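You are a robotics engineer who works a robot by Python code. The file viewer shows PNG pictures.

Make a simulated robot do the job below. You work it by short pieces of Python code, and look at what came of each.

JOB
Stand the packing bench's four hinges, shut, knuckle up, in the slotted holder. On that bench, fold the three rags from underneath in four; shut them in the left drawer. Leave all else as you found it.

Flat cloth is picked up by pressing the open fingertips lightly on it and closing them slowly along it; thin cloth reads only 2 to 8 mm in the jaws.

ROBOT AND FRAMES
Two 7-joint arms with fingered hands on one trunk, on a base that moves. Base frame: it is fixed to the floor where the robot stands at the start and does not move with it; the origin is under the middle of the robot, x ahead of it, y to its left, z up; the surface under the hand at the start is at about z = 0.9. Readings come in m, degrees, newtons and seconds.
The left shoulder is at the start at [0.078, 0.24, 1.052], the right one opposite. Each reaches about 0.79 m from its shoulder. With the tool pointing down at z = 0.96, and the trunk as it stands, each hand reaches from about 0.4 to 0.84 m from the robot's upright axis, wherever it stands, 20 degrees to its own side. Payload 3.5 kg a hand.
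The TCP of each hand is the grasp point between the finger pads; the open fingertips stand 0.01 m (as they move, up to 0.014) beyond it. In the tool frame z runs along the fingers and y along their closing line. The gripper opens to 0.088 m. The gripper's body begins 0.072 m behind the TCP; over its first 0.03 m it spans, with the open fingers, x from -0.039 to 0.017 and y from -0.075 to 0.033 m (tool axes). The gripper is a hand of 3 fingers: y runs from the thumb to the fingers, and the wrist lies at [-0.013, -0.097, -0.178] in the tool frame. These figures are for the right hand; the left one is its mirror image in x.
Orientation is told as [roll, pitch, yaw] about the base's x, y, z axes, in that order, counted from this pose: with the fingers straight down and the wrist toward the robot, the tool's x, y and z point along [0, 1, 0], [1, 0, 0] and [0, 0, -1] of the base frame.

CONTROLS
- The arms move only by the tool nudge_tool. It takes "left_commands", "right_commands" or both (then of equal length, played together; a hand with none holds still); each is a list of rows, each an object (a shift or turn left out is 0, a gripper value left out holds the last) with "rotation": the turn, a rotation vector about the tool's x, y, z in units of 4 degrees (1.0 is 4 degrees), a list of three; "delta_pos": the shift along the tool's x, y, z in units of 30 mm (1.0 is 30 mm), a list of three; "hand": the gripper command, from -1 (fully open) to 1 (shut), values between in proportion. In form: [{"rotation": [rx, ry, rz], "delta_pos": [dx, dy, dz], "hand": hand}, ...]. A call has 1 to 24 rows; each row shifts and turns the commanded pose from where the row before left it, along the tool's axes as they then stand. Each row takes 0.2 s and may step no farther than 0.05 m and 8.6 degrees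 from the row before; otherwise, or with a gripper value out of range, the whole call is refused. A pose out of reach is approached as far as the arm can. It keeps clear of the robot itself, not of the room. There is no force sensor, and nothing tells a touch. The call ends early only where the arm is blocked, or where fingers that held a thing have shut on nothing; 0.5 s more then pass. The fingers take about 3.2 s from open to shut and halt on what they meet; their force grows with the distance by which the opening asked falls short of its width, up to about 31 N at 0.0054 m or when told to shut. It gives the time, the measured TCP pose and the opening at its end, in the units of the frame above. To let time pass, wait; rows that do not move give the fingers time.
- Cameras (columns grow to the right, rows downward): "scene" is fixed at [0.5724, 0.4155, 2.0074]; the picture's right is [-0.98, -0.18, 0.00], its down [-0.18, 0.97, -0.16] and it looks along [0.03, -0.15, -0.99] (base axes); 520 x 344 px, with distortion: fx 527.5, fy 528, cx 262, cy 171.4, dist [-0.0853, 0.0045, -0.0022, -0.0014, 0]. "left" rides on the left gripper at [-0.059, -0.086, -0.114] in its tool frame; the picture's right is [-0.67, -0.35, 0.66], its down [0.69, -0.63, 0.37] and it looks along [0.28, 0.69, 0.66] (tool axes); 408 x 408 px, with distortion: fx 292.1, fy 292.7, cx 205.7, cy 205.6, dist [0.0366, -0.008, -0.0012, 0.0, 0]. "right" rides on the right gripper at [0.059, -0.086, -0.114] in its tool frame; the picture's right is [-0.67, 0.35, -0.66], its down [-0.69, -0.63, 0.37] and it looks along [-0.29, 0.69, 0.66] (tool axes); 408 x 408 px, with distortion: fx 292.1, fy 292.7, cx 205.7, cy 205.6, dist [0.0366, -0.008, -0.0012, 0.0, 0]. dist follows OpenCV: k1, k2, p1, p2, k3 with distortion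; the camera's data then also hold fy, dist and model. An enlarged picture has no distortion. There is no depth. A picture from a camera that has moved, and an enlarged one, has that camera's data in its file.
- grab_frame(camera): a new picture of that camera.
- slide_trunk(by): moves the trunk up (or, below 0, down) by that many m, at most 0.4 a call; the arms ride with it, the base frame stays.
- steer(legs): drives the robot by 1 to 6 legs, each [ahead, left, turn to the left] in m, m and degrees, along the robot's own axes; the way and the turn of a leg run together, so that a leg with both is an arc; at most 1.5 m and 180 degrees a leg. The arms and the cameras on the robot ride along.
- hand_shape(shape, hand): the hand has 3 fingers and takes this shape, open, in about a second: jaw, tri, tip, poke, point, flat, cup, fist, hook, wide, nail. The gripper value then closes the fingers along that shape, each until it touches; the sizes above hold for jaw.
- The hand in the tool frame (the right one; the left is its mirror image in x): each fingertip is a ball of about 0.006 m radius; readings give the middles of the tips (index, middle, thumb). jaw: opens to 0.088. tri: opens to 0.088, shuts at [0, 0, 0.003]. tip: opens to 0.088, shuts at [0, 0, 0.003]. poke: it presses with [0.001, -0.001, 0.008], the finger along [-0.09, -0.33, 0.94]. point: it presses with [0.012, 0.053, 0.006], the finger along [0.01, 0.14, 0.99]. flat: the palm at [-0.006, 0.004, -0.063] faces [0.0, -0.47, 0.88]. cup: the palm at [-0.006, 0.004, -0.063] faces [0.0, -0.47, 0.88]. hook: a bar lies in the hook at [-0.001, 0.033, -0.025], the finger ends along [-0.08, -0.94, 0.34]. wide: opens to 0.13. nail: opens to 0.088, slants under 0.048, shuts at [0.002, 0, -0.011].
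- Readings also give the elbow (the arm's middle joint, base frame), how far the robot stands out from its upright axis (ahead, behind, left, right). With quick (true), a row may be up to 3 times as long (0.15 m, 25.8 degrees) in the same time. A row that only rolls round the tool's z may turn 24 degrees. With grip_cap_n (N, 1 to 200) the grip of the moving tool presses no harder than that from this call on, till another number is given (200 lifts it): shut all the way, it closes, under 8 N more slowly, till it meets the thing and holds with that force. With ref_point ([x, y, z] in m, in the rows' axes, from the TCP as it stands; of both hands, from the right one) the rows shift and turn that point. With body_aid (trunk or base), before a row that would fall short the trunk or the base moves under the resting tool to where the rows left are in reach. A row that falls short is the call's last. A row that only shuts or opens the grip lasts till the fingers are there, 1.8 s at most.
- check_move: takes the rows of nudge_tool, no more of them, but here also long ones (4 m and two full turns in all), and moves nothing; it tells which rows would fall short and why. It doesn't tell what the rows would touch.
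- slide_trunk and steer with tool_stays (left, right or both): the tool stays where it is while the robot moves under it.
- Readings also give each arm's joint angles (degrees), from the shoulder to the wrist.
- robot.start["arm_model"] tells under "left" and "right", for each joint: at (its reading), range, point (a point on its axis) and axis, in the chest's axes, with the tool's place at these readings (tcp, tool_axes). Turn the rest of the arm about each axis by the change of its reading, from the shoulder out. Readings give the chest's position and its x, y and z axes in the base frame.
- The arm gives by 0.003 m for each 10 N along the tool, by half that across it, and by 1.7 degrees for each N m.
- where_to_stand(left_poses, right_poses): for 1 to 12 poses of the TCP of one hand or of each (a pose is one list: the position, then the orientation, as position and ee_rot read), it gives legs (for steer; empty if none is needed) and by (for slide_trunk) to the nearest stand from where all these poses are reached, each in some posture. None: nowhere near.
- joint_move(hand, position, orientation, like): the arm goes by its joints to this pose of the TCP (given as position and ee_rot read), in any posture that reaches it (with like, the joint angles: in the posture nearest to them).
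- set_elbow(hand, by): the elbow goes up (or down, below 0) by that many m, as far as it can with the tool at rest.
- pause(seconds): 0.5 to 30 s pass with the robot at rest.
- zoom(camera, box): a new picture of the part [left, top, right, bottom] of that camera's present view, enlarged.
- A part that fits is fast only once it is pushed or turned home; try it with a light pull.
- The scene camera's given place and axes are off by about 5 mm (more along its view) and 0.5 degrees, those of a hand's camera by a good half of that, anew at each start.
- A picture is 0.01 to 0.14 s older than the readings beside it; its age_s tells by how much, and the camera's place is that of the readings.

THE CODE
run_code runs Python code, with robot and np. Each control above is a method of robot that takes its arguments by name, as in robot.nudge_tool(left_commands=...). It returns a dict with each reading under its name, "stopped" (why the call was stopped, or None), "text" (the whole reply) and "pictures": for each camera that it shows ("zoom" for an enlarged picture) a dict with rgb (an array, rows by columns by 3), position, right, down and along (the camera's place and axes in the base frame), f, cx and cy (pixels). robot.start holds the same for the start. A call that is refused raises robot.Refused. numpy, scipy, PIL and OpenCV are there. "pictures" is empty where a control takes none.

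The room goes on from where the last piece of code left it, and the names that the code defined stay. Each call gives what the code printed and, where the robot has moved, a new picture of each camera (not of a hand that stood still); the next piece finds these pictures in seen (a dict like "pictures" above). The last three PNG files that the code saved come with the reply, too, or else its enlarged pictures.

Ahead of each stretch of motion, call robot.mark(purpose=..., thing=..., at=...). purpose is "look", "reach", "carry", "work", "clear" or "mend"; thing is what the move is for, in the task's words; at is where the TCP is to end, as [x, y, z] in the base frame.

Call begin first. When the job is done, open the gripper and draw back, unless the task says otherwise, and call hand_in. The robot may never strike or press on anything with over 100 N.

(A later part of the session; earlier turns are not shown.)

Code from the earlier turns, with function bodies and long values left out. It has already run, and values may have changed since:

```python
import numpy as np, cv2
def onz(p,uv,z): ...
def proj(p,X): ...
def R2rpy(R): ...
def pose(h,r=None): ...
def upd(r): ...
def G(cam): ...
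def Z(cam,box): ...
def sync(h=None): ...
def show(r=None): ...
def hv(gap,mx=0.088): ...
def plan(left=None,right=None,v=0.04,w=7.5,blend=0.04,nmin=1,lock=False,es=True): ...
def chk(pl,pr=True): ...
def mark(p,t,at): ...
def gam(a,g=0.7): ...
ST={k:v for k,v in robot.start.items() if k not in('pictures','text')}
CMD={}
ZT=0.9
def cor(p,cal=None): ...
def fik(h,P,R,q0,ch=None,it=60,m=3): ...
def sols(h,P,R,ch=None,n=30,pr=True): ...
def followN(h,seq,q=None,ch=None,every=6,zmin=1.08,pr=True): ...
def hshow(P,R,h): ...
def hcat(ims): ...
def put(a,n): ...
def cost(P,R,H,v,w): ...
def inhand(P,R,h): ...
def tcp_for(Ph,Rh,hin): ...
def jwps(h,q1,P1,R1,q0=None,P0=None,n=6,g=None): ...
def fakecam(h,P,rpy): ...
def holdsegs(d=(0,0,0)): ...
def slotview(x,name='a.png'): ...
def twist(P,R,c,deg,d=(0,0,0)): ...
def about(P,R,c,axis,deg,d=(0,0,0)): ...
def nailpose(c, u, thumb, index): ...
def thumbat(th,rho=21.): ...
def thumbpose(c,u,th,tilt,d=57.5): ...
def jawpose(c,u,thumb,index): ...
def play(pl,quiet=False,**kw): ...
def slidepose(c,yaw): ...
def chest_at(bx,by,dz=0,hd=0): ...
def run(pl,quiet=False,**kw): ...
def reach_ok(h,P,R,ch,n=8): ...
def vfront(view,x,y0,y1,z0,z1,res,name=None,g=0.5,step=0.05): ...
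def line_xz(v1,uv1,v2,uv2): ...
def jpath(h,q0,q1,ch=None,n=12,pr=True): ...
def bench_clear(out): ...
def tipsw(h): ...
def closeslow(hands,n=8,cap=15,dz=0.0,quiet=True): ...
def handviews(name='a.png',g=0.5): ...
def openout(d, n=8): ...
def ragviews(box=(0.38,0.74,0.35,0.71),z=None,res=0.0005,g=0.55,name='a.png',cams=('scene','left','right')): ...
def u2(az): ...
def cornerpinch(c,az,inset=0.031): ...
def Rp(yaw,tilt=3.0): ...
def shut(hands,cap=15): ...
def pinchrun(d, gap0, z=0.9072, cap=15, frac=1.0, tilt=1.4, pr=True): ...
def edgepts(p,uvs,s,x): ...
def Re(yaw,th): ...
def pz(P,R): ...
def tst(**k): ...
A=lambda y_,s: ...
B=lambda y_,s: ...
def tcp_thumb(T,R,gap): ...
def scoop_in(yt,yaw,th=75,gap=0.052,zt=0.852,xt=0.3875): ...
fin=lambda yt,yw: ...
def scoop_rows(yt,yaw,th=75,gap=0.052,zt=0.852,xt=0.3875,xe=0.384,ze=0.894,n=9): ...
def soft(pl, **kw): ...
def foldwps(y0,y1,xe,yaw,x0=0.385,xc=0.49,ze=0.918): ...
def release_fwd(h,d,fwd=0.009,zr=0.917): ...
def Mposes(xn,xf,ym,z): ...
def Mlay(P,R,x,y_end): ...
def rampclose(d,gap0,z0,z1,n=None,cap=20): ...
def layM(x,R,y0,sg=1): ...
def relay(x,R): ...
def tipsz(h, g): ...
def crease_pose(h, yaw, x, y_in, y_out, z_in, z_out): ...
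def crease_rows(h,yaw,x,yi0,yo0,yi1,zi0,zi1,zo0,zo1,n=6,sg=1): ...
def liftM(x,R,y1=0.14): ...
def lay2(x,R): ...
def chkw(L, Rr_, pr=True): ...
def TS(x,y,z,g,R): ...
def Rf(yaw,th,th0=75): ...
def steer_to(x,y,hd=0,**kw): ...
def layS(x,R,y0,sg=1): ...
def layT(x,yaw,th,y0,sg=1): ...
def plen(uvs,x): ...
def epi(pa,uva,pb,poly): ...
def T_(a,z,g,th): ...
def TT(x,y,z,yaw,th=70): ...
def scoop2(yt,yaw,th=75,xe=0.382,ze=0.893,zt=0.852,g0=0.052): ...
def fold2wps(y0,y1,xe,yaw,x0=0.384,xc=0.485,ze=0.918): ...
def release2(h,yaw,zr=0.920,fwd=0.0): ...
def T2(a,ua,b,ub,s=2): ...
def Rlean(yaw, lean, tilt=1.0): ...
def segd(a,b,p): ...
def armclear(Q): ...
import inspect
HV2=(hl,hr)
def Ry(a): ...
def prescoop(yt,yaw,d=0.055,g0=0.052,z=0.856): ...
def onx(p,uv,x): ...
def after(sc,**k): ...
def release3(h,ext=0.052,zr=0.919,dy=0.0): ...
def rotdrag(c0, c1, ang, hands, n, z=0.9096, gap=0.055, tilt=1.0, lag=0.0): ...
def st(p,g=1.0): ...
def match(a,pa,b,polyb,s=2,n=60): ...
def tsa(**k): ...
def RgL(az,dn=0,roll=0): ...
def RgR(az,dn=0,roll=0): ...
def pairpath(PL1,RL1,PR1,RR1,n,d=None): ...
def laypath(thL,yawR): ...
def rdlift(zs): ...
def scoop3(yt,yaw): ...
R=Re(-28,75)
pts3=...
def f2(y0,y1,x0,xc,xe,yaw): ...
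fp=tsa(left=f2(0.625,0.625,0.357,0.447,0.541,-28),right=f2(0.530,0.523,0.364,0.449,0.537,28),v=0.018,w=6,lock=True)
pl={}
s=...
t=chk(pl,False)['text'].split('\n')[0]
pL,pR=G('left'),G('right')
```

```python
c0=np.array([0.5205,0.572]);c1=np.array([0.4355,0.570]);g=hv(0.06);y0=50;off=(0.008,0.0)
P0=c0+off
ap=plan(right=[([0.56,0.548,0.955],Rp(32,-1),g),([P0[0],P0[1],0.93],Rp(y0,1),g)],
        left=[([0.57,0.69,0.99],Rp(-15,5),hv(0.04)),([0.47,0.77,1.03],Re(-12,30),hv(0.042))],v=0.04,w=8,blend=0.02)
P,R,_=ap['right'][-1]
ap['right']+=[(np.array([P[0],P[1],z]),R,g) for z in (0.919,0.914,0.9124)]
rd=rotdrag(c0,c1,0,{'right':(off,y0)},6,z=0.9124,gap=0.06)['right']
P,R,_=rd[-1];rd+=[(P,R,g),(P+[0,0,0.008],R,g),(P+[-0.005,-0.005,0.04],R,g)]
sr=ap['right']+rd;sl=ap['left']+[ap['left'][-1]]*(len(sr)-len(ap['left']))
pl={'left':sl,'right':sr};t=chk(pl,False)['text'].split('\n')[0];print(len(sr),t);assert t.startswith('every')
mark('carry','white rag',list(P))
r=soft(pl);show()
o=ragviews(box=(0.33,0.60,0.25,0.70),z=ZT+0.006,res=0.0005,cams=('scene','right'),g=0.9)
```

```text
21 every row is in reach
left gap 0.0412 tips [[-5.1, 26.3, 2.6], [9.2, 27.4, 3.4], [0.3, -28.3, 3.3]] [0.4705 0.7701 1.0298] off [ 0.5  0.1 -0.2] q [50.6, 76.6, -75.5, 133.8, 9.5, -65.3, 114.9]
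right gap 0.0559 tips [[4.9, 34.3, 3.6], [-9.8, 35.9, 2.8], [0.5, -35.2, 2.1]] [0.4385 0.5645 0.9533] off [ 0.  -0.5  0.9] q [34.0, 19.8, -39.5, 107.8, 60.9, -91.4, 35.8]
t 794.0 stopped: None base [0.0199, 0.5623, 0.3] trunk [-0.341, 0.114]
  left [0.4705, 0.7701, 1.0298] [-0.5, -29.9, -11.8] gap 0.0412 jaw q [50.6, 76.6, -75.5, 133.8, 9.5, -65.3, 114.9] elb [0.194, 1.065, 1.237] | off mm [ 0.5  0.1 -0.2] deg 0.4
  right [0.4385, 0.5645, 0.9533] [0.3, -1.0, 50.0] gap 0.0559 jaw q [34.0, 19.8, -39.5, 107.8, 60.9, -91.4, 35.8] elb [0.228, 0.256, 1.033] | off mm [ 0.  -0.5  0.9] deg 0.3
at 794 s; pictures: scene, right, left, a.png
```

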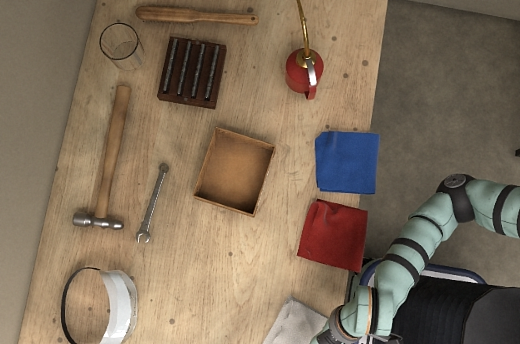

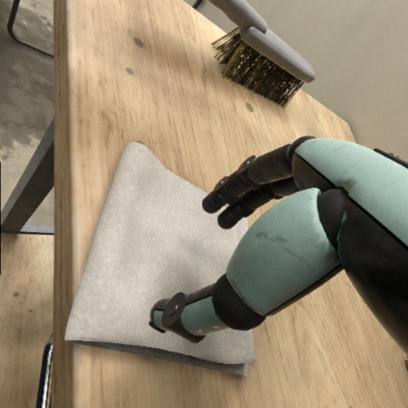

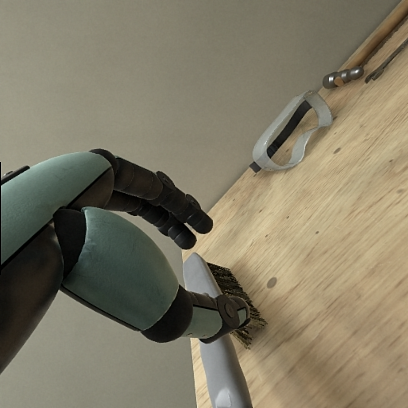

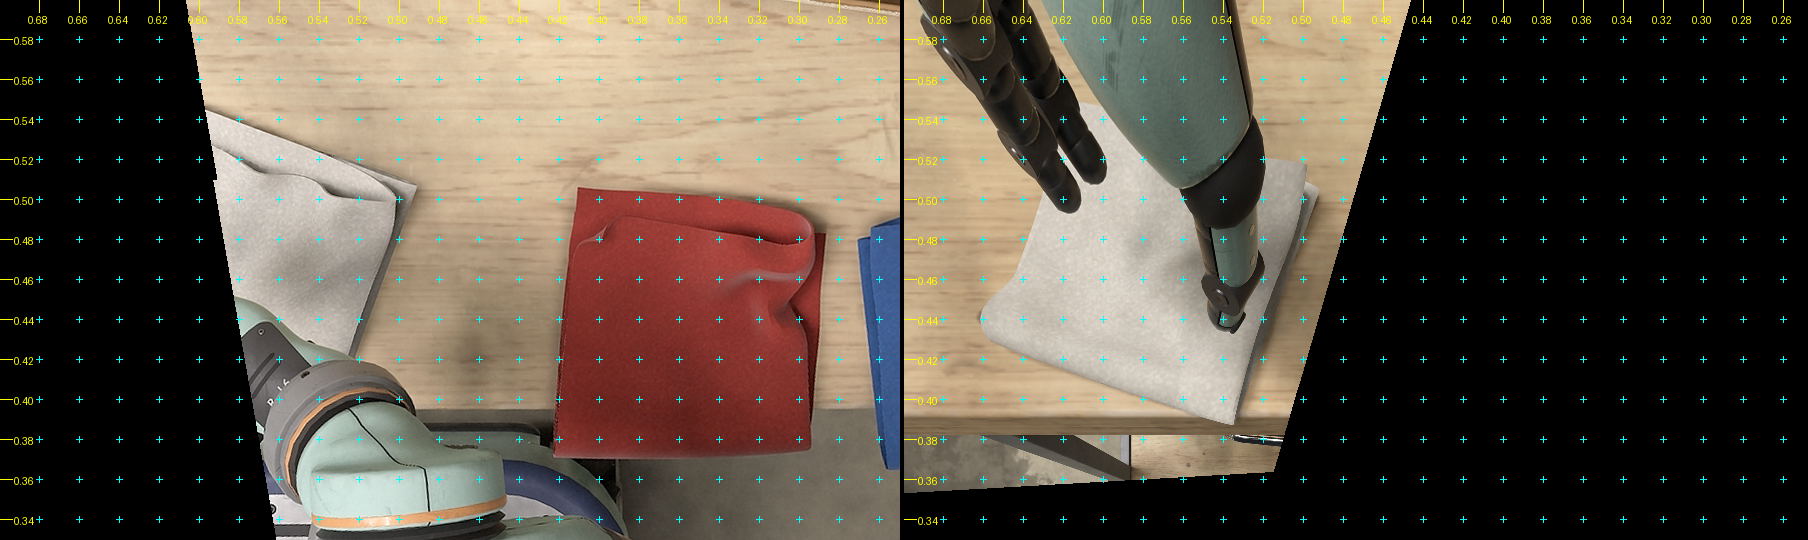

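```python
c0=np.array([0.469,0.574]);c1=np.array([0.4345,0.572]);g=hv(0.06);y0=42;off=(0.008,-0.003)
P0=c0+off;R=Rp(y0,0.2)
s=[(np.array([0.46,0.568,0.94]),Rp(46,0.5),g),(np.r_[P0,0.926],R,g),(np.r_[P0,0.917],R,g),(np.r_[P0,0.913],R,g),(np.r_[P0,0.9112],R,g)]
rd=rotdrag(c0,c1,20,{'right':(off,y0)},6,z=0.9112,gap=0.06,tilt=0.2)['right']
P,R,_=rd[-1];rd+=[(P,R,g),(P+[0,0,0.008],R,g),(P+[-0.005,-0.005,0.04],R,g)]
t=chk({'right':s+rd},False)['text'].split('\n')[0];print(t);assert t.startswith('every')
mark('mend','white rag',list(P))
r=soft({'right':s})
r=soft({'right':rd});show()
o=ragviews(box=(0.33,0.60,0.25,0.70),z=ZT+0.006,res=0.0005,cams=('scene','right'),g=0.9)
```

```text
every row is in reach
right gap 0.0564 tips [[5.6, 36.0, 2.9], [-9.8, 35.9, 2.8], [0.5, -35.2, 2.1]] [0.4763 0.5708 0.913 ] off [-0.7 -0.2  1.8] q [34.9, 15.7, -40.3, 95.5, 51.6, -83.3, 35.4]
right gap 0.0568 tips [[5.6, 36.0, 2.9], [-9.3, 35.4, 3.5], [0.5, -37.0, 2.3]] [0.4372 0.566  0.9519] off [-0.8 -0.9  0.7] q [37.6, 22.6, -41.1, 104.3, 70.7, -87.1, 22.6]
t 797.5 stopped: None base [0.0199, 0.5623, 0.3] trunk [-0.341, 0.114]
  left [0.4703, 0.7699, 1.03] [-0.5, -29.9, -11.8] gap 0.0412 jaw q [50.6, 76.6, -75.5, 133.9, 9.5, -65.3, 114.9] elb [0.193, 1.065, 1.237] | off mm [ 0.3 -0.1  0. ] deg 0.4
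  right [0.4372, 0.566, 0.9519] [0.2, -0.4, 62.3] gap 0.0568 jaw q [37.6, 22.6, -41.1, 104.3, 70.7, -87.1, 22.6] elb [0.244, 0.246, 1.049] | off mm [-0.8 -0.9  0.7] deg 0.4
at 797 s; pictures: scene, right, a.png
```

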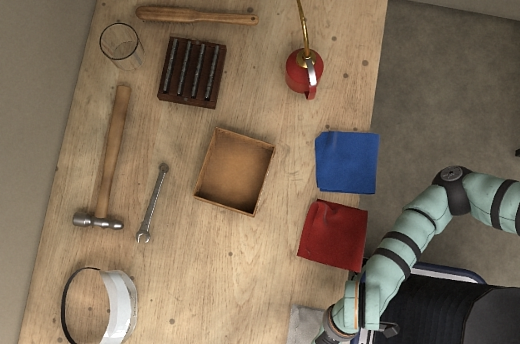

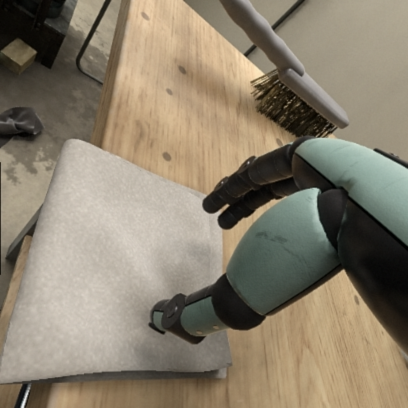

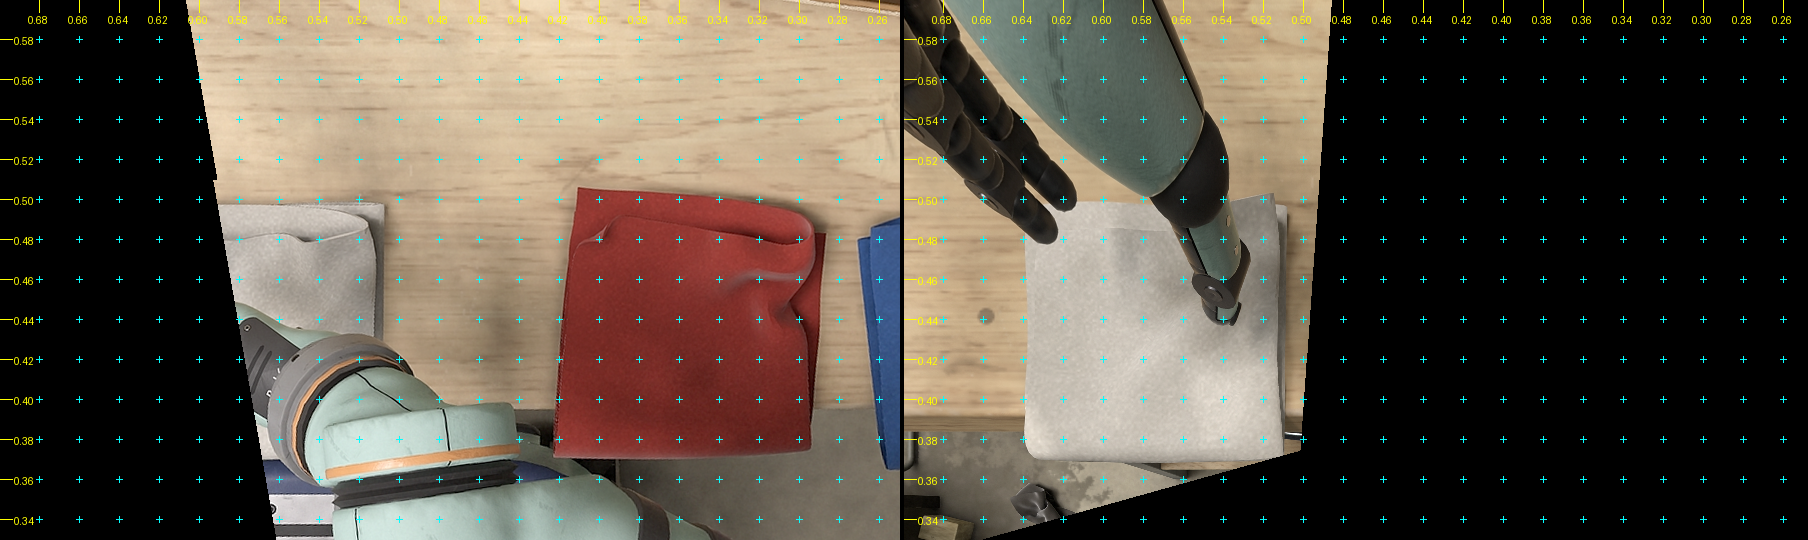

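```python
hl,hr=HV2
pa=onx(hl,(325/2,147/2),0.445);pb=onx(hr,((1288-820)/2,160/2),0.445);print(pa,pb)
zh=(pa[2]+pb[2])/2
print([onz(hl,(u/2,v/2),zh).round(4) for u,v in [(462,165),(455,300),(435,440),(385,610),(335,735)]])
print([onz(hr,((u-820)/2,v/2),zh).round(4) for u,v in [(1135,215),(1150,350),(1185,500)]])
print('width',np.linalg.norm(onz(hl,(403/2,440/2),zh)-onz(hl,(464/2,446/2),zh)))
mark('reach','left drawer',[0.27,0.44,1.03])
steer_to(-0.18,0.23)
pS=G('scene')
```

```text
[0.445      0.43581766 0.80679247] [0.445      0.55356471 0.80788747]
[array([0.4107, 0.4512, 0.8073]), array([0.4058, 0.4765, 0.8073]), array([0.4036, 0.5002, 0.8073]), array([0.4061, 0.5262, 0.8073]), array([0.4104, 0.5444, 0.8073])]
[array([0.4114, 0.5418, 0.8073]), array([0.4068, 0.5225, 0.8073]), array([0.4051, 0.5024, 0.8073])]
width 0.012856060783835523
t 800.1 stopped: None base [-0.1886, 0.2258, -0.6] trunk [-0.341, 0.114]
  left [0.2677, 0.4317, 1.0288] [-0.7, -29.9, -12.2] gap 0.0412 jaw q [50.6, 76.6, -75.5, 133.9, 9.4, -65.2, 114.9] elb [-0.008, 0.727, 1.237] | off mm [0. 0. 0.] deg 0.0
  right [0.2331, 0.2279, 0.9518] [0.2, -0.3, 61.8] gap 0.0568 jaw q [37.6, 22.6, -41.1, 104.3, 70.8, -87.2, 22.6] elb [0.036, -0.092, 1.049] | off mm [0. 0. 0.] deg 0.0
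at 800 s; pictures: scene, right, left
```

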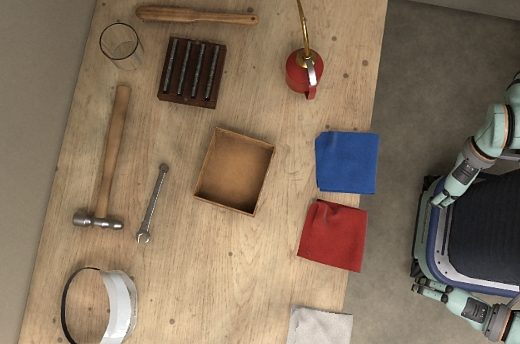

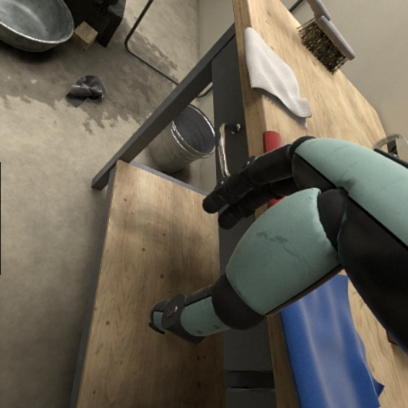

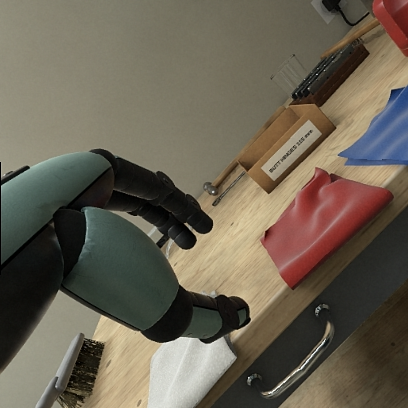

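```python
H3=Z('left',[235,295,345,405]);H4=Z('right',[195,105,265,185])
put(hcat([cv2.resize(gam(p['rgb'],0.6),None,fx=2,fy=2) for p in (H3,H4)]),'a.png')
```

```text
at 800 s; pictures: a.png
```

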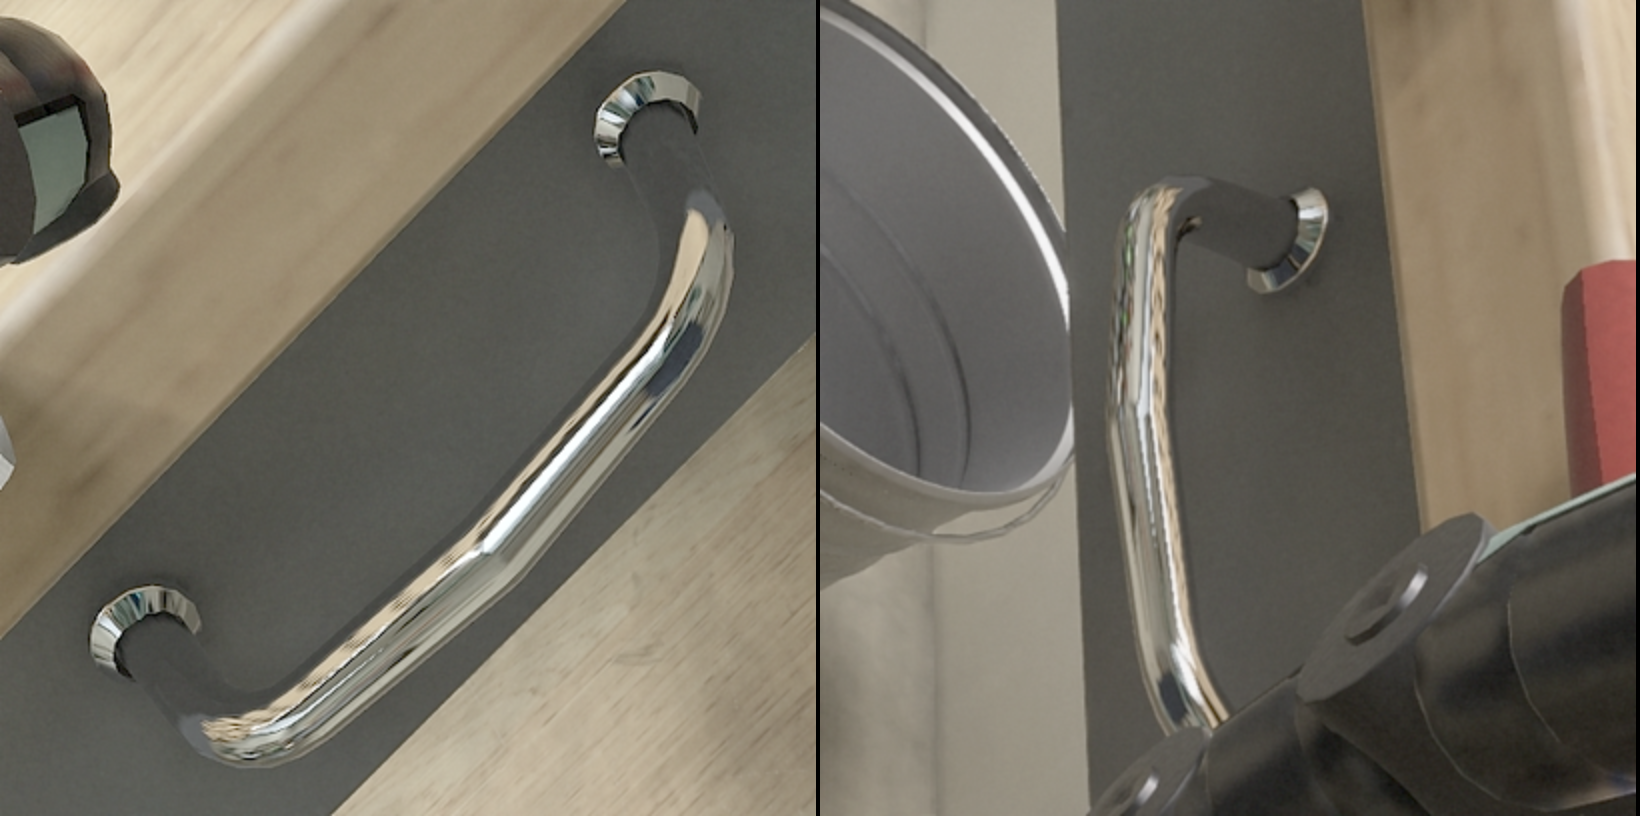

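```python
print('post R',T2(H3,(648,122),hl,(325,147),2))
print('post L',T2(H3,(146,632),H4,(1288-820,240),2),T2(H3,(146,632),hr,(1288-820,160),2))
print('apex',T2(H3,(497,560),H4,(1139-820,412),2),T2(H3,(497,560),hl,(434,440),2))
Rh=Re(0,80);g=hv(0.04);gR=hv(0.045)
B=np.array([0.406,0.495,0.806]);Pg=B+Rh[:,2]*0.012
pl=plan(left=[([0.285,0.47,0.93],Re(-6,58),g),([0.32,0.495,0.83],Rh,g),(Pg-Rh[:,2]*0.05,Rh,g)],
        right=[([0.25,0.13,0.99],Re(35,42),gR)],v=0.04,w=7.5,blend=0.03)
pull=[(Pg,Rh,g)]+[(Pg+[-d,0,0],Rh,1.0) for d in (0.05,0.1,0.15,0.2,0.25,0.28,0.31)]
print(chk(pl,False)['text'].split('\n')[0]);print(chk({'left':pl['left']+pull},False)['text'])
followN('left',[(s[0],s[1]) for s in pl['left']+pull],every=3)
```

```text
post R (array([0.451 , 0.4267, 0.7975]), 0.1)
post L (array([0.4491, 0.554 , 0.7989]), 0.1) (array([0.4371, 0.5474, 0.8101]), 0.8)
apex (array([0.4059, 0.49  , 0.8012]), 0.6) (array([0.4103, 0.4916, 0.7958]), 0.0)
left hand would fall short: row 7, 8, 9, 10 (row 7: joint 7 at its end (1 is at the shoulder); short by 0.007 m and 1.0 degrees; the last pose is in reach with the trunk moved by -0.1 m; with body_aid the robot looks for a place from which the rows are in reach)
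left hand would fall short: row 9, 10, 11 (row 9: the arm is stretched; short by 0.016 m and 0.0 degrees; another posture of the arm reaches the last pose; with body_aid the robot looks for a place from which the rows are in reach)
left fingertips at the last pose, as now bent (base frame): [[0.115, 0.488, 0.83], [0.115, 0.502, 0.831], [0.106, 0.493, 0.776]]
    2 [ 23.  64. -62. 119. -33. -62. 126.] err 0.0 elb [-0.06  0.72  1.13] wr [0.09 0.5  1.02]
    5 [ 17.  44. -61.  83. -72. -74. 162.] err 0.0 elb [-0.07  0.65  1.04] wr [0.1  0.51 0.87]
    8 [ 19.  28. -52.  52. -83. -77. 169.] err 0.0646 elb [-0.07  0.56  0.99] wr [0.14 0.5  0.81]
    11 [ 17.  23. -41.  48. -97. -69. 169.] err 0.0739 elb [-0.03  0.57  1.01] wr [0.14 0.5  0.8 ]
    14 [ -2.  30. -44.  67. -97. -81. 169.] err 0.0632 elb [-0.12  0.62  1.01] wr [0.   0.51 0.78]
    17 [-15.  36. -48.  77. -97. -91. 169.] err 0.0717 elb [-0.18  0.65  1.02] wr [-0.1   0.52  0.78]
at 800 s; pictures: scene
```

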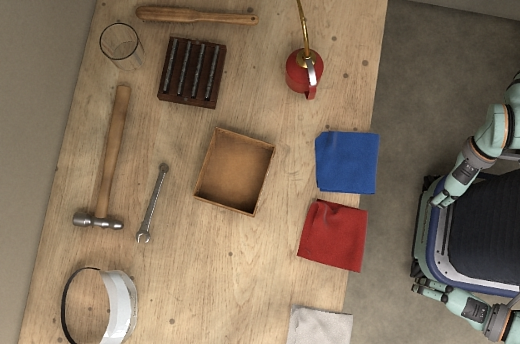

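```python
B=np.array([0.407,0.490,0.800]);Rh=Re(0,80);Pg=B+Rh[:,2]*0.012
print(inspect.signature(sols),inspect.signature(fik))
for P in (Pg,Pg-[0.3,0,0]):
    try: print(sols('left',P,Rh))
    except Exception as e: print('err',repr(e))
w=robot.where_to_stand(left_poses=[list(Pg)+list(R2rpy(Rh)),list(Pg-[0.3,0,0])+list(R2rpy(Rh))]);print(w['text'])
print(ST['chest position'],ST['trunk travel left (down, up)'])
```

```text
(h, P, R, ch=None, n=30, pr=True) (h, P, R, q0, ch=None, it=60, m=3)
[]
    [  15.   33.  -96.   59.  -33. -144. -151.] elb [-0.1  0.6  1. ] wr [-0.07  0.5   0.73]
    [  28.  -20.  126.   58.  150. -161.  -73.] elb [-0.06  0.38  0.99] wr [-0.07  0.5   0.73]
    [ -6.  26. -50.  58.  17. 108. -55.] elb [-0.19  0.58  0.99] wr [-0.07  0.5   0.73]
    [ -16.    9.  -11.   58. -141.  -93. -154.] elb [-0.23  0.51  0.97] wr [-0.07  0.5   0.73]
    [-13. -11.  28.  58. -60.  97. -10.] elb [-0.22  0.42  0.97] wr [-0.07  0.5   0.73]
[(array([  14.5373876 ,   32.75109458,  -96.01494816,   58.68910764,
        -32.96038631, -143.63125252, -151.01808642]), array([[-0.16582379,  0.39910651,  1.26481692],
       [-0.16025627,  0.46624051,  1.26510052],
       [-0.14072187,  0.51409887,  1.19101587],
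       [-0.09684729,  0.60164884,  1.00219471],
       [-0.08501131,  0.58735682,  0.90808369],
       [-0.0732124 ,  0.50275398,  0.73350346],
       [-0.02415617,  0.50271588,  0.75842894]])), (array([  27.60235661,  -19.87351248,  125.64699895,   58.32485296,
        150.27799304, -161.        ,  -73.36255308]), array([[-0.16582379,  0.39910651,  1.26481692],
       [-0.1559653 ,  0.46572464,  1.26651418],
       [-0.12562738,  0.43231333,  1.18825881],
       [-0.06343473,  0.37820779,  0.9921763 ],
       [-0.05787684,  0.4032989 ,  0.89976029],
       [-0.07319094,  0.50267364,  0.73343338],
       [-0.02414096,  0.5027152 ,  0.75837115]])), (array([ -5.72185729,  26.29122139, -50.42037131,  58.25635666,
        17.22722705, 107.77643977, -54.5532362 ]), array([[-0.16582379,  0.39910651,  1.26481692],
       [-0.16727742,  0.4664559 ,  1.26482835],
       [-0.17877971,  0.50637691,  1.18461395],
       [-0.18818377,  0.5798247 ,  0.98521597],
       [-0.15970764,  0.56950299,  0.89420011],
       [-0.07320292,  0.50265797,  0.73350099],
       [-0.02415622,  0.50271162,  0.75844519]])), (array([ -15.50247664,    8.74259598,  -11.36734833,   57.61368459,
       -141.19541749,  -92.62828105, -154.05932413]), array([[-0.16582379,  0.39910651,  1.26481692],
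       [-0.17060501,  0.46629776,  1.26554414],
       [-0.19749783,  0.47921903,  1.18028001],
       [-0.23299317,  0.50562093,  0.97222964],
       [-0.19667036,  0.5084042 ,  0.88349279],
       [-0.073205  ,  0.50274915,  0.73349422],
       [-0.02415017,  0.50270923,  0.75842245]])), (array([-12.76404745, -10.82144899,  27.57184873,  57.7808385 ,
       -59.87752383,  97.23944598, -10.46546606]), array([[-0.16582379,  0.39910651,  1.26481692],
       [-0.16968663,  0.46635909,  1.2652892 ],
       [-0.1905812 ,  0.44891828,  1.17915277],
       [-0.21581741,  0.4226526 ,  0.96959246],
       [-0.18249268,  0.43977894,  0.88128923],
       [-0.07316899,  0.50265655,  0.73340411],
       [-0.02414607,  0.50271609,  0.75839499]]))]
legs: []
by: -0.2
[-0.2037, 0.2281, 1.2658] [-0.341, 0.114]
at 800 s; pictures: scene
```

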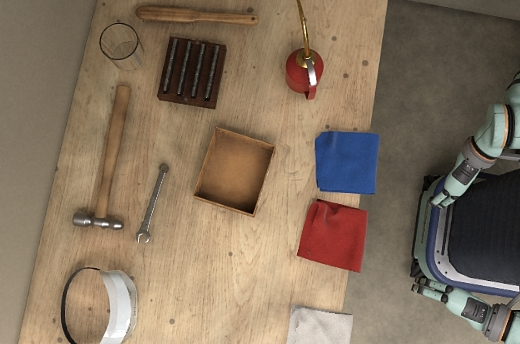

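```python
mark('reach','left drawer',[0.27,0.43,0.90])
upd(robot.slide_trunk(by=-0.13,tool_stays='right'));sync();show()
upd(robot.set_elbow(hand='left',by=-0.22));sync();show()
g=hv(0.04);gR=hv(0.04)
pl=plan(left=[([0.30,0.47,0.85],Re(-6,58),g),([0.33,0.49,0.815],Rh,g),(Pg-Rh[:,2]*0.05,Rh,g)],
        right=[([0.27,0.14,0.98],Re(32,40),gR)],v=0.04,w=7.5,blend=0.03)
pull=[(Pg,Rh,g)]+[(Pg+[-d,0,0],Rh,1.0) for d in (0.05,0.1,0.15,0.2,0.25,0.28,0.31)]
print(chk(pl,False)['text'].split('\n')[0]);print(chk({'left':pl['left']+pull},False)['text'])
followN('left',[(s[0],s[1]) for s in pl['left']+pull],every=3)
```

```text
t 802.7 stopped: None base [-0.1884, 0.226, -0.6] trunk [-0.211, 0.244]
  left [0.2666, 0.4295, 0.9008] [-0.5, -29.9, -12.5] gap 0.0412 jaw q [14.8, 60.1, -26.1, 140.6, 21.1, -67.6, 77.7] elb [-0.063, 0.715, 0.969] | off mm [0. 0. 0.] deg 0.0
  right [0.2326, 0.2266, 0.9532] [0.2, -0.4, 61.8] gap 0.0568 jaw q [58.8, 29.7, -36.3, 120.4, 91.3, -107.3, 50.0] elb [0.13, -0.102, 0.979] | off mm [0. 0. 0.] deg 0.0
t 804.2 stopped: None base [-0.1884, 0.226, -0.6] trunk [-0.211, 0.244]
  left [0.2664, 0.4291, 0.9] [-0.5, -29.9, -12.6] gap 0.0412 jaw q [4.1, 11.2, 0.7, 139.7, 37.9, -78.6, 22.4] elb [-0.124, 0.523, 0.831] | off mm [0. 0. 0.] deg 0.0
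  right [0.2321, 0.2255, 0.9524] [0.2, -0.4, 61.8] gap 0.0568 jaw q [58.5, 29.7, -36.3, 120.4, 91.2, -107.2, 49.8] elb [0.129, -0.102, 0.979] | off mm [0. 0. 0.] deg 0.0
every row is in reach
every row is in reach
left fingertips at the last pose, as now bent (base frame): [[0.117, 0.485, 0.822], [0.117, 0.499, 0.823], [0.107, 0.49, 0.769]]
    2 [ -5.  18.  -4. 128.  15. -33.  19.] err 0.0 elb [-0.18  0.55  0.84] wr [0.09 0.5  0.92]
    5 [ -5.   8.  -0. 107.  -7.  12.  10.] err 0.0 elb [-0.18  0.51  0.83] wr [0.11 0.5  0.82]
    8 [  7.   8.   0.  81.  -2.  44. -13.] err 0.0 elb [-0.11  0.5   0.83] wr [0.16 0.5  0.75]
    11 [ 10.  13.  -7.  76.  10.  50. -22.] err 0.0 elb [-0.09  0.53  0.83] wr [0.18 0.5  0.73]
    14 [-14.  21. -17.  98.  17.  58. -35.] err 0.0 elb [-0.22  0.56  0.86] wr [0.03 0.5  0.73]
    17 [-28.  31. -27. 105.  16.  76. -47.] err 0.0 elb [-0.29  0.6   0.91] wr [-0.08  0.5   0.73]
at 804 s; pictures: scene, left
```

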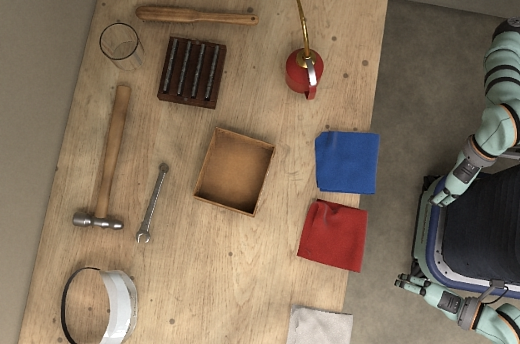

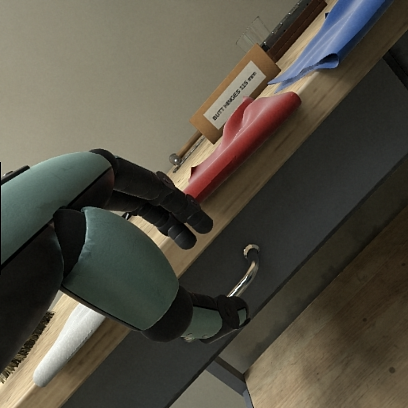

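```python
mark('reach','left drawer',list(Pg))
run(pl)
zl=Z('left',[130,130,400,400]);pR=G('right')
put(hcat([cv2.resize(gam(p['rgb'],0.5),None,fx=2,fy=2) for p in (zl,pR)]),'b.png')
print(proj(cor(zl),B)*2 if True else '')
```

```text
t 807.2 stopped: None base [-0.1884, 0.226, -0.6] trunk [-0.211, 0.244]
  left [0.3692, 0.4907, 0.8061] [0.2, -80.0, -0.1] gap 0.0407 jaw q [8.7, 8.9, -0.7, 79.0, 0.0, 45.2, -15.0] elb [-0.099, 0.508, 0.83] | off mm [-0.4  0.7 -0.5] deg 0.1
  right [0.2696, 0.1409, 0.9795] [-0.2, -39.8, 32.1] gap 0.0403 jaw q [22.3, 26.7, -18.3, 140.2, 38.7, -72.8, 38.0] elb [-0.027, -0.134, 0.867] | off mm [-0.4  0.9 -0.5] deg 0.3
[363.13813451 443.61980876]
at 807 s; pictures: scene, right, left, b.png
```

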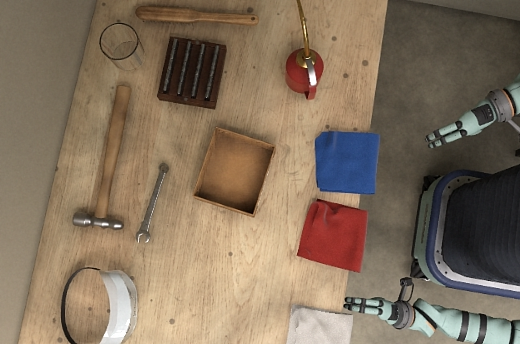

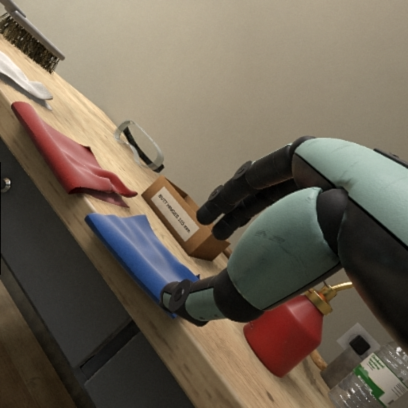

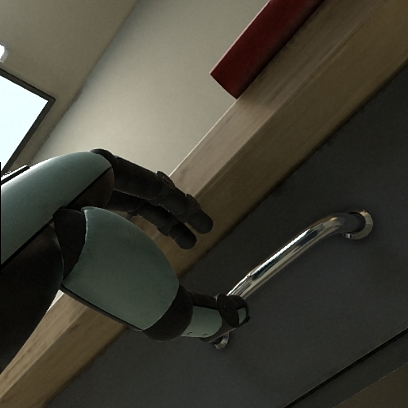

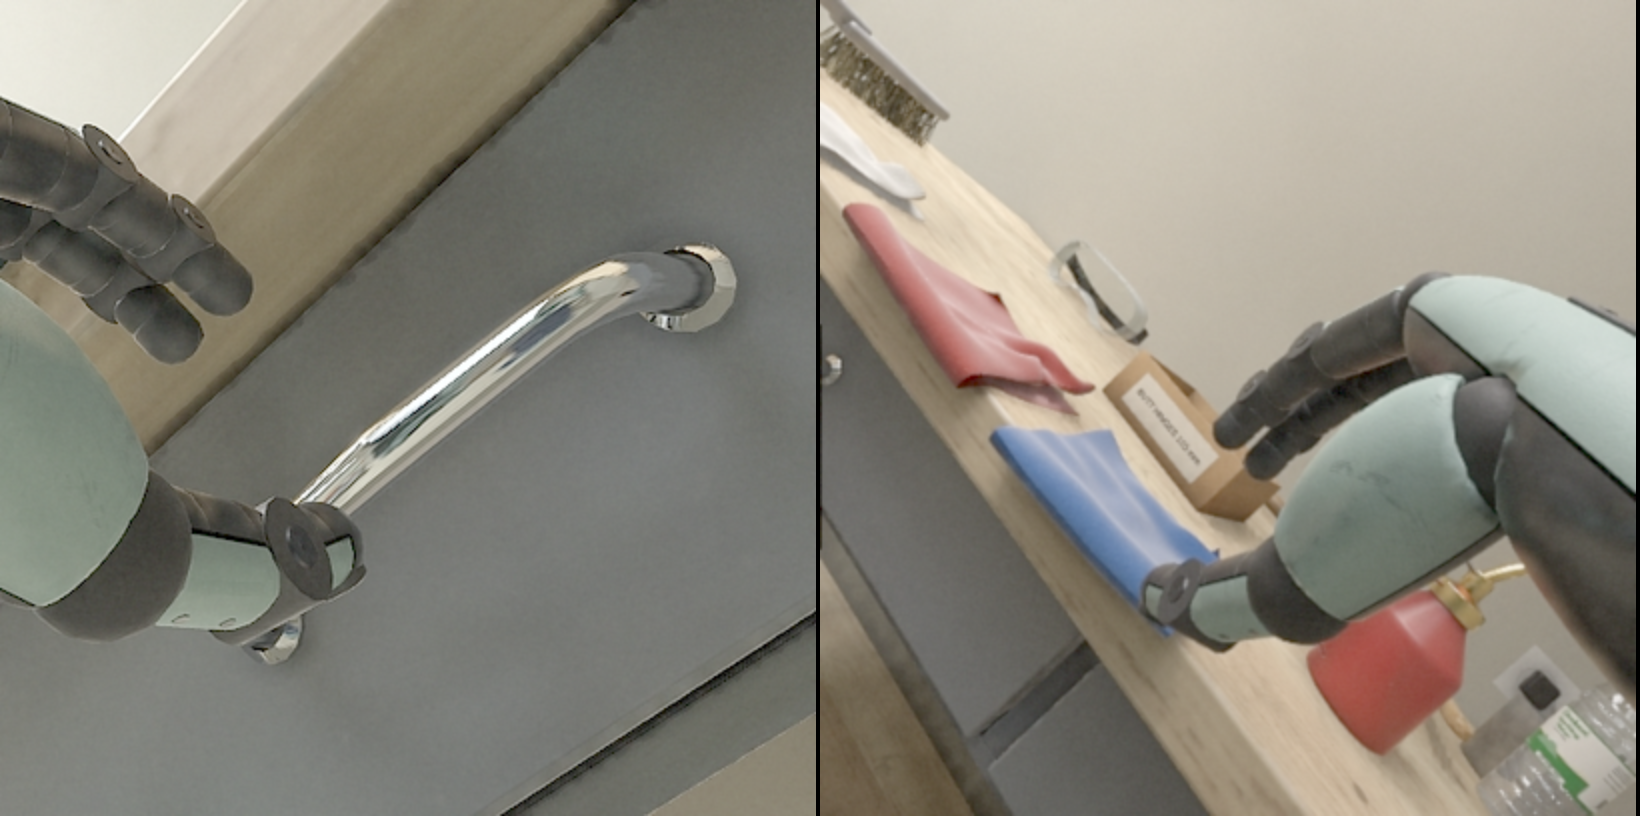

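```python
B=np.array([0.407,0.490,0.7995]);Pg=B+Rh[:,2]*0.014
s=[(Pg-Rh[:,2]*d,Rh,hv(g_)) for d,g_ in [(0.032,0.036),(0.016,0.032),(0.005,0.028),(0,0.024),(0,0.018),(0,0.012),(0,0.006)]]+[(Pg,Rh,1.0)]*2
t=chk({'left':s},False)['text'].split('\n')[0];assert t.startswith('every'),t
r=soft({'left':s},grip_cap_n=200)
mark('work','left drawer',list(Pg-[0.2,0,0]))
ds=[0.004,0.012,0.025,0.042,0.062,0.085,0.108,0.131,0.154,0.175,0.19,0.2]
s=[(Pg-[d,0,0],Rh,1.0) for d in ds]
r=soft({'left':s});show()
```

```text
left gap 0.0041 tips [[-4.8, 1.3, 1.4], [7.7, 1.0, -0.1], [-0.2, -1.2, -0.6]] [0.4219 0.4909 0.7933] off [ 1.1  0.9 -3.8] q [19.4, 9.6, 0.0, 63.8, -1.0, 50.5, -15.9]
left gap 0.0012 tips [[-4.8, 1.1, 0.8], [8.7, 0.2, 0.1], [1.1, -2.0, -0.2]] [0.2218 0.4904 0.7945] off [ 1.   0.4 -2.6] q [-15.7, 13.0, -9.1, 97.3, 3.7, 54.1, -23.1]
t 813.4 stopped: None base [-0.1884, 0.226, -0.6] trunk [-0.211, 0.244]
  left [0.2218, 0.4904, 0.7945] [-0.3, -80.0, 0.4] gap 0.0012 jaw q [-15.7, 13.0, -9.1, 97.3, 3.7, 54.1, -23.1] elb [-0.2329, 0.527, 0.851] | off mm [ 1.   0.4 -2.6] deg 0.1
  right [0.2707, 0.1417, 0.9791] [-0.3, -39.8, 32.1] gap 0.0403 jaw q [22.3, 26.7, -18.4, 140.1, 38.6, -72.7, 37.9] elb [-0.028, -0.134, 0.868] | off mm [ 0.7  1.7 -0.9] deg 0.3
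at 813 s; pictures: scene, left
```

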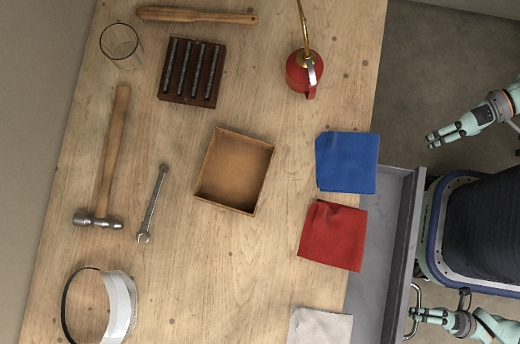

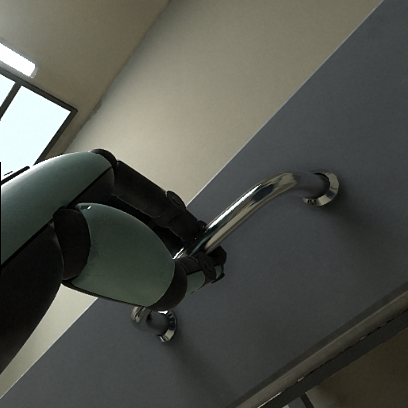

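```python
Pg2=Pg+[0,0,-0.0022]
mark('work','left drawer',list(Pg2-[0.3,0,0]))
for ds in ([0.208,0.222,0.238,0.25],[0.258,0.268,0.276],[0.284,0.294,0.302]):
    r=soft({'left':[(Pg2-[d,0,0],Rh,1.0) for d in ds]})
    off=pose('left')[0][0]-CMD['left'][0][0]
    if off>0.003 or r['stopped']: print('resistance',off);break
show()
zs=Z('scene',[330,140,520,344]);put(cv2.resize(gam(zs['rgb'],0.7),None,fx=2,fy=2),'a.png')
```

```text
left gap 0.0007 tips [[-4.1, 1.0, 0.7], [8.7, 0.2, 0.1], [1.1, -2.0, -0.2]] [0.171  0.4903 0.7936] off [ 0.2  0.3 -1.3] q [-23.5, 13.7, -10.6, 101.0, 1.1, 59.1, -24.0]
left gap 0.0007 tips [[-3.6, 1.3, 1.0], [8.7, 0.2, 0.1], [0.8, -1.3, 0.6]] [0.1455 0.4901 0.7935] off [ 0.7  0.1 -1.4] q [-27.4, 14.1, -11.3, 102.3, -0.6, 62.1, -24.4]
left gap 0.0009 tips [[-4.1, 0.9, 1.0], [8.7, 0.2, 0.1], [1.6, -0.9, -0.1]] [0.1197 0.4899 0.7935] off [ 0.9 -0.1 -1.4] q [-31.3, 14.5, -12.1, 103.4, -2.4, 65.5, -25.1]
t 816.7 stopped: None base [-0.1884, 0.226, -0.6] trunk [-0.211, 0.244]
  left [0.1197, 0.4899, 0.7935] [-1.5, -80.0, 1.5] gap 0.0009 jaw q [-31.3, 14.5, -12.1, 103.4, -2.4, 65.5, -25.1] elb [-0.31, 0.526, 0.891] | off mm [ 0.9 -0.1 -1.4] deg 0.3
  right [0.2704, 0.1416, 0.979] [-0.2, -39.8, 32.1] gap 0.0403 jaw q [22.3, 26.7, -18.4, 139.9, 38.6, -72.5, 37.8] elb [-0.027, -0.134, 0.868] | off mm [ 0.4  1.6 -1. ] deg 0.3
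at 817 s; pictures: scene, left, a.png
```

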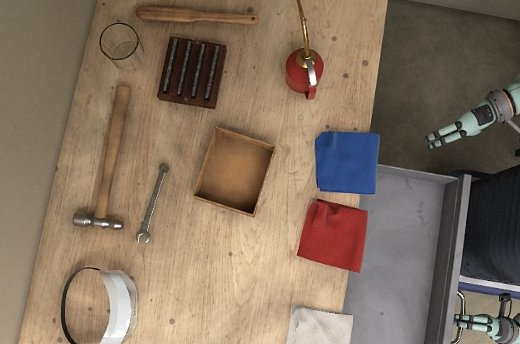

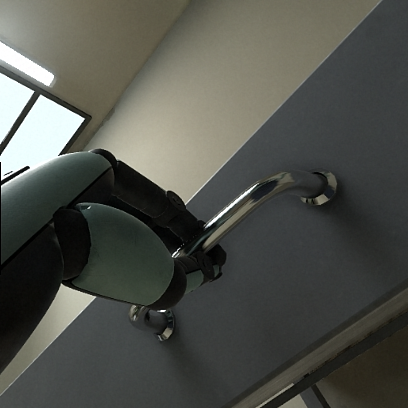

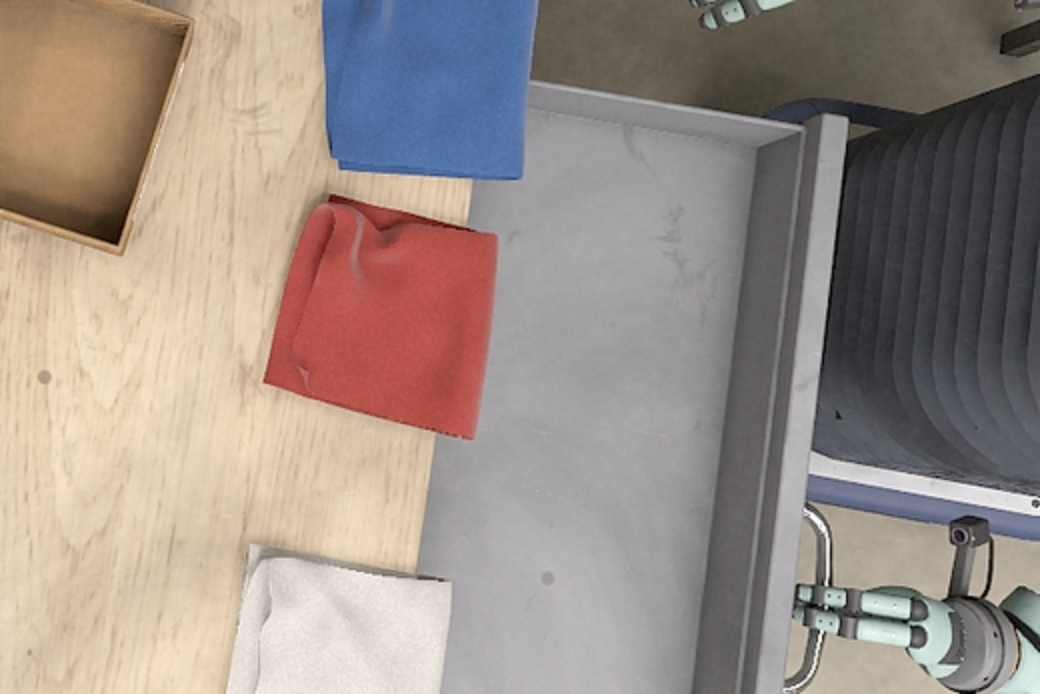

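```python
f=lambda u,v:(u/2,v/2)
print('panel top outer',onx(zs,f(848,118),0.1495).round(4),onx(zs,f(781,690),0.1495).round(4))
for z in (0.855,0.86,0.865): print(z,'outer',onz(zs,f(848,118),z).round(3),'inner',onz(zs,f(823,114),z).round(3))
for x in (0.168,0.172,0.176,0.18): print(x,'wall top',onx(zs,f(804,130),x).round(3),'floor corner',onx(zs,f(756,147),x).round(3))
for z in (0.745,0.755,0.765,0.775): print(z,'floor corner',onz(zs,f(756,147),z).round(3),'spot',onz(zs,f(548,578),z).round(3))
z2=Z('scene',[430,160,480,200]);put(cv2.resize(st(z2),None,fx=2,fy=2),'a.png')
```

```text
panel top outer [0.1495 0.163  0.8744] [0.1495 0.5311 0.8807]
0.855 outer [0.142 0.159 0.855] inner [0.159 0.159 0.855]
0.86 outer [0.144 0.16  0.86 ] inner [0.161 0.16  0.86 ]
0.865 outer [0.146 0.161 0.865] inner [0.163 0.161 0.865]
0.168 wall top [0.168 0.171 0.848] floor corner [0.168 0.17  0.754]
0.172 wall top [0.172 0.173 0.86 ] floor corner [0.172 0.172 0.767]
0.176 wall top [0.176 0.176 0.871] floor corner [0.176 0.175 0.779]
0.18 wall top [0.18  0.178 0.883] floor corner [0.18  0.177 0.792]
0.745 floor corner [0.165 0.168 0.745] spot [0.27  0.5   0.745]
0.755 floor corner [0.168 0.17  0.755] spot [0.272 0.499 0.755]
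0.765 floor corner [0.171 0.172 0.765] spot [0.275 0.498 0.765]
0.775 floor corner [0.175 0.174 0.775] spot [0.277 0.498 0.775]
at 817 s; pictures: a.png
```

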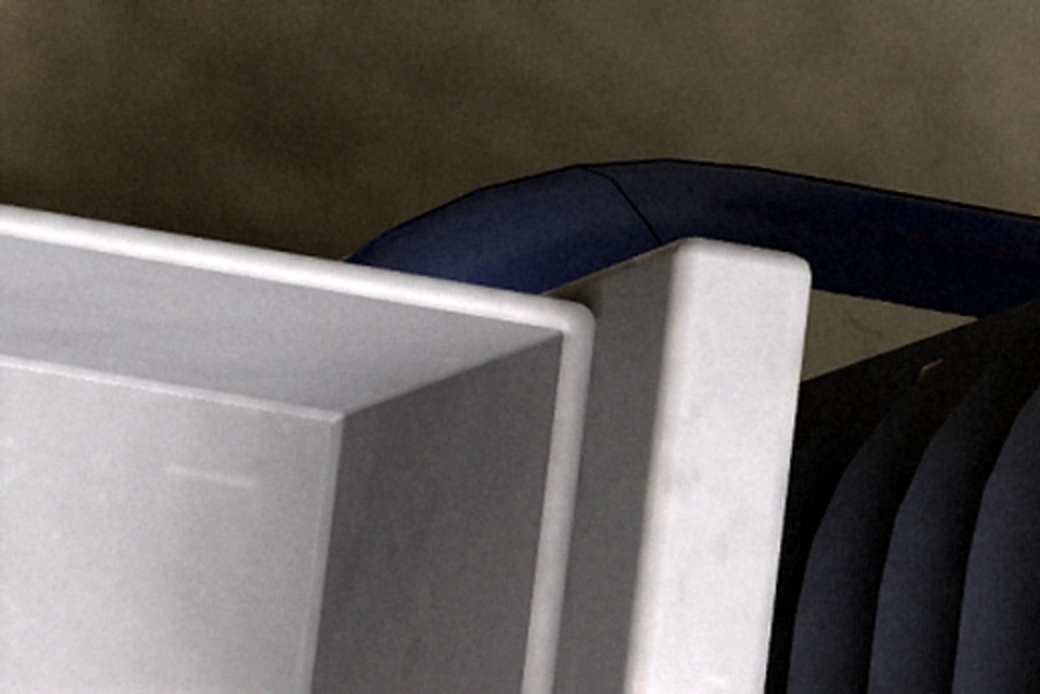

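```python
P=CMD['left'][0].copy()
s=[(P,Rh,hv(g_)) for g_ in (0.008,0.014,0.02,0.026)]+[(P+[-0.008,0,0.002],Rh,hv(0.031)),(P+[-0.025,0,0.005],Rh,hv(0.036)),(P+[-0.045,0,0.012],Rh,hv(0.042)),(P+[-0.052,0,0.03],Rh,hv(0.047))]
t=chk({'left':s},False)['text'].split('\n')[0];assert t.startswith('every'),t
mark('clear','left drawer',list(s[-1][0]+[0,0,0.08]))
r=soft({'left':s})
upd(robot.slide_trunk(by=0.08));sync();show()
TH=50
def pre4(yt,yaw,d=0.048):
    u=u2(yaw);return TS(0.3865-d*u[0],yt-d*u[1],0.874,0.052,Re(yaw,TH))
def scoop4(yt,yaw):
    R=Re(yaw,TH);u=u2(yaw)
    s=[TS(0.3865-d*u[0],yt-d*u[1],0.872,0.052,R) for d in (0.03,0.012,0.0)]
    s+=[TS(x,yt,z,g_,R) for x,z,g_ in [(0.3865,0.877,0.047),(0.386,0.882,0.042),(0.386,0.886,0.036),(0.385,0.890,0.031),(0.385,0.893,0.025),(0.3845,0.896,0.020),(0.384,0.899,0.014),(0.384,0.901,0.009),(0.384,0.902,0.004)]]
    return s+[(s[-1][0],R,1.0)]*2
ytl,ytr=0.240,0.144;g=hv(0.052)
aL,aR=pre4(ytl,-28),pre4(ytr,28);print(aL[0],aR[0])
pl=tst(left=[([0.13,0.47,0.935],Re(-4,70),g),([0.24,0.37,0.965],Re(-18,54),g),([0.32,0.285,0.935],Re(-26,50),g),aL],right=[([0.31,0.115,0.97],Re(30,47),g),aR],v=0.04,w=7.5,blend=0.04)
for h in pl: followN(h,[(s[0],s[1]) for s in pl[h]],every=2)
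```

```text
left gap 0.0451 tips [[-5.9, 28.9, 2.5], [9.5, 29.5, 3.9], [-0.3, -29.7, 2.0]] [0.0661 0.4885 0.824 ] off [-0.7 -1.5 -0.9] q [-42.1, 16.2, -13.0, 112.0, -4.2, 68.0, -25.7]
t 821.5 stopped: None base [-0.1885, 0.226, -0.6] trunk [-0.291, 0.164]
  left [0.0663, 0.4885, 0.9038] [0.2, -79.9, -0.2] gap 0.0453 jaw q [-42.7, 14.0, -11.6, 110.3, -5.6, 63.8, -21.8] elb [-0.366, 0.514, 0.997] | off mm [0. 0. 0.] deg 0.0
  right [0.2697, 0.1415, 1.0589] [0.4, -40.0, 31.7] gap 0.0403 jaw q [21.8, 30.3, -21.8, 134.1, 37.2, -66.0, 39.9] elb [-0.035, -0.15, 0.97] | off mm [0. 0. 0.] deg 0.0
[0.36099066 0.25356356 0.90019567] [0.36099066 0.13043644 0.90019567]
12 every row is in reach
    1 [-38.  19. -14. 121.  13.  39. -24.] err 0.0 elb [-0.35  0.54  0.99] wr [-0.08  0.5   0.89]
    3 [-28.  17. -14. 127.  32.  11. -29.] err 0.0 elb [-0.3   0.54  0.96] wr [-0.02  0.48  0.94]
    5 [-16.   9. -12. 128.  30. -18. -15.] err 0.0 elb [-0.24  0.5   0.92] wr [0.04 0.45 0.98]
    7 [ -3.   8. -15. 118.  24. -25.  -4.] err 0.0 elb [-0.17  0.5   0.91] wr [0.1  0.41 0.98]
    9 [ 10.   9. -21. 103.  17. -21.   4.] err 0.0 elb [-0.1   0.5   0.92] wr [0.16 0.38 0.97]
    11 [ 17.   9. -24.  91.   9. -13.  11.] err 0.0 elb [-0.06  0.49  0.93] wr [0.19 0.36 0.94]
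    1 [ 21.  36. -27. 130.  28. -54.  43.] err 0.0 elb [-0.04 -0.18  0.98] wr [0.12 0.02 1.1 ]
    3 [ 20.  40. -31. 124.  17. -41.  48.] err 0.0 elb [-0.05 -0.19  0.99] wr [0.13 0.02 1.06]
    5 [ 20.  40. -34. 117.   3. -30.  54.] err 0.0 elb [-0.05 -0.19  0.99] wr [0.15 0.01 1.03]
    7 [ 20.  38. -37. 109. -10. -23.  62.] err 0.0 elb [-0.05 -0.18  0.98] wr [0.16 0.01 0.99]
    9 [ 21.  33. -37. 100. -24. -17.  70.] err 0.0 elb [-0.04 -0.16  0.97] wr [0.18 0.02 0.96]
    11 [ 22.  30. -37.  94. -37. -14.  78.] err 0.0 elb [-0.04 -0.14  0.96] wr [0.19 0.03 0.94]
at 821 s; pictures: scene, right, left
```

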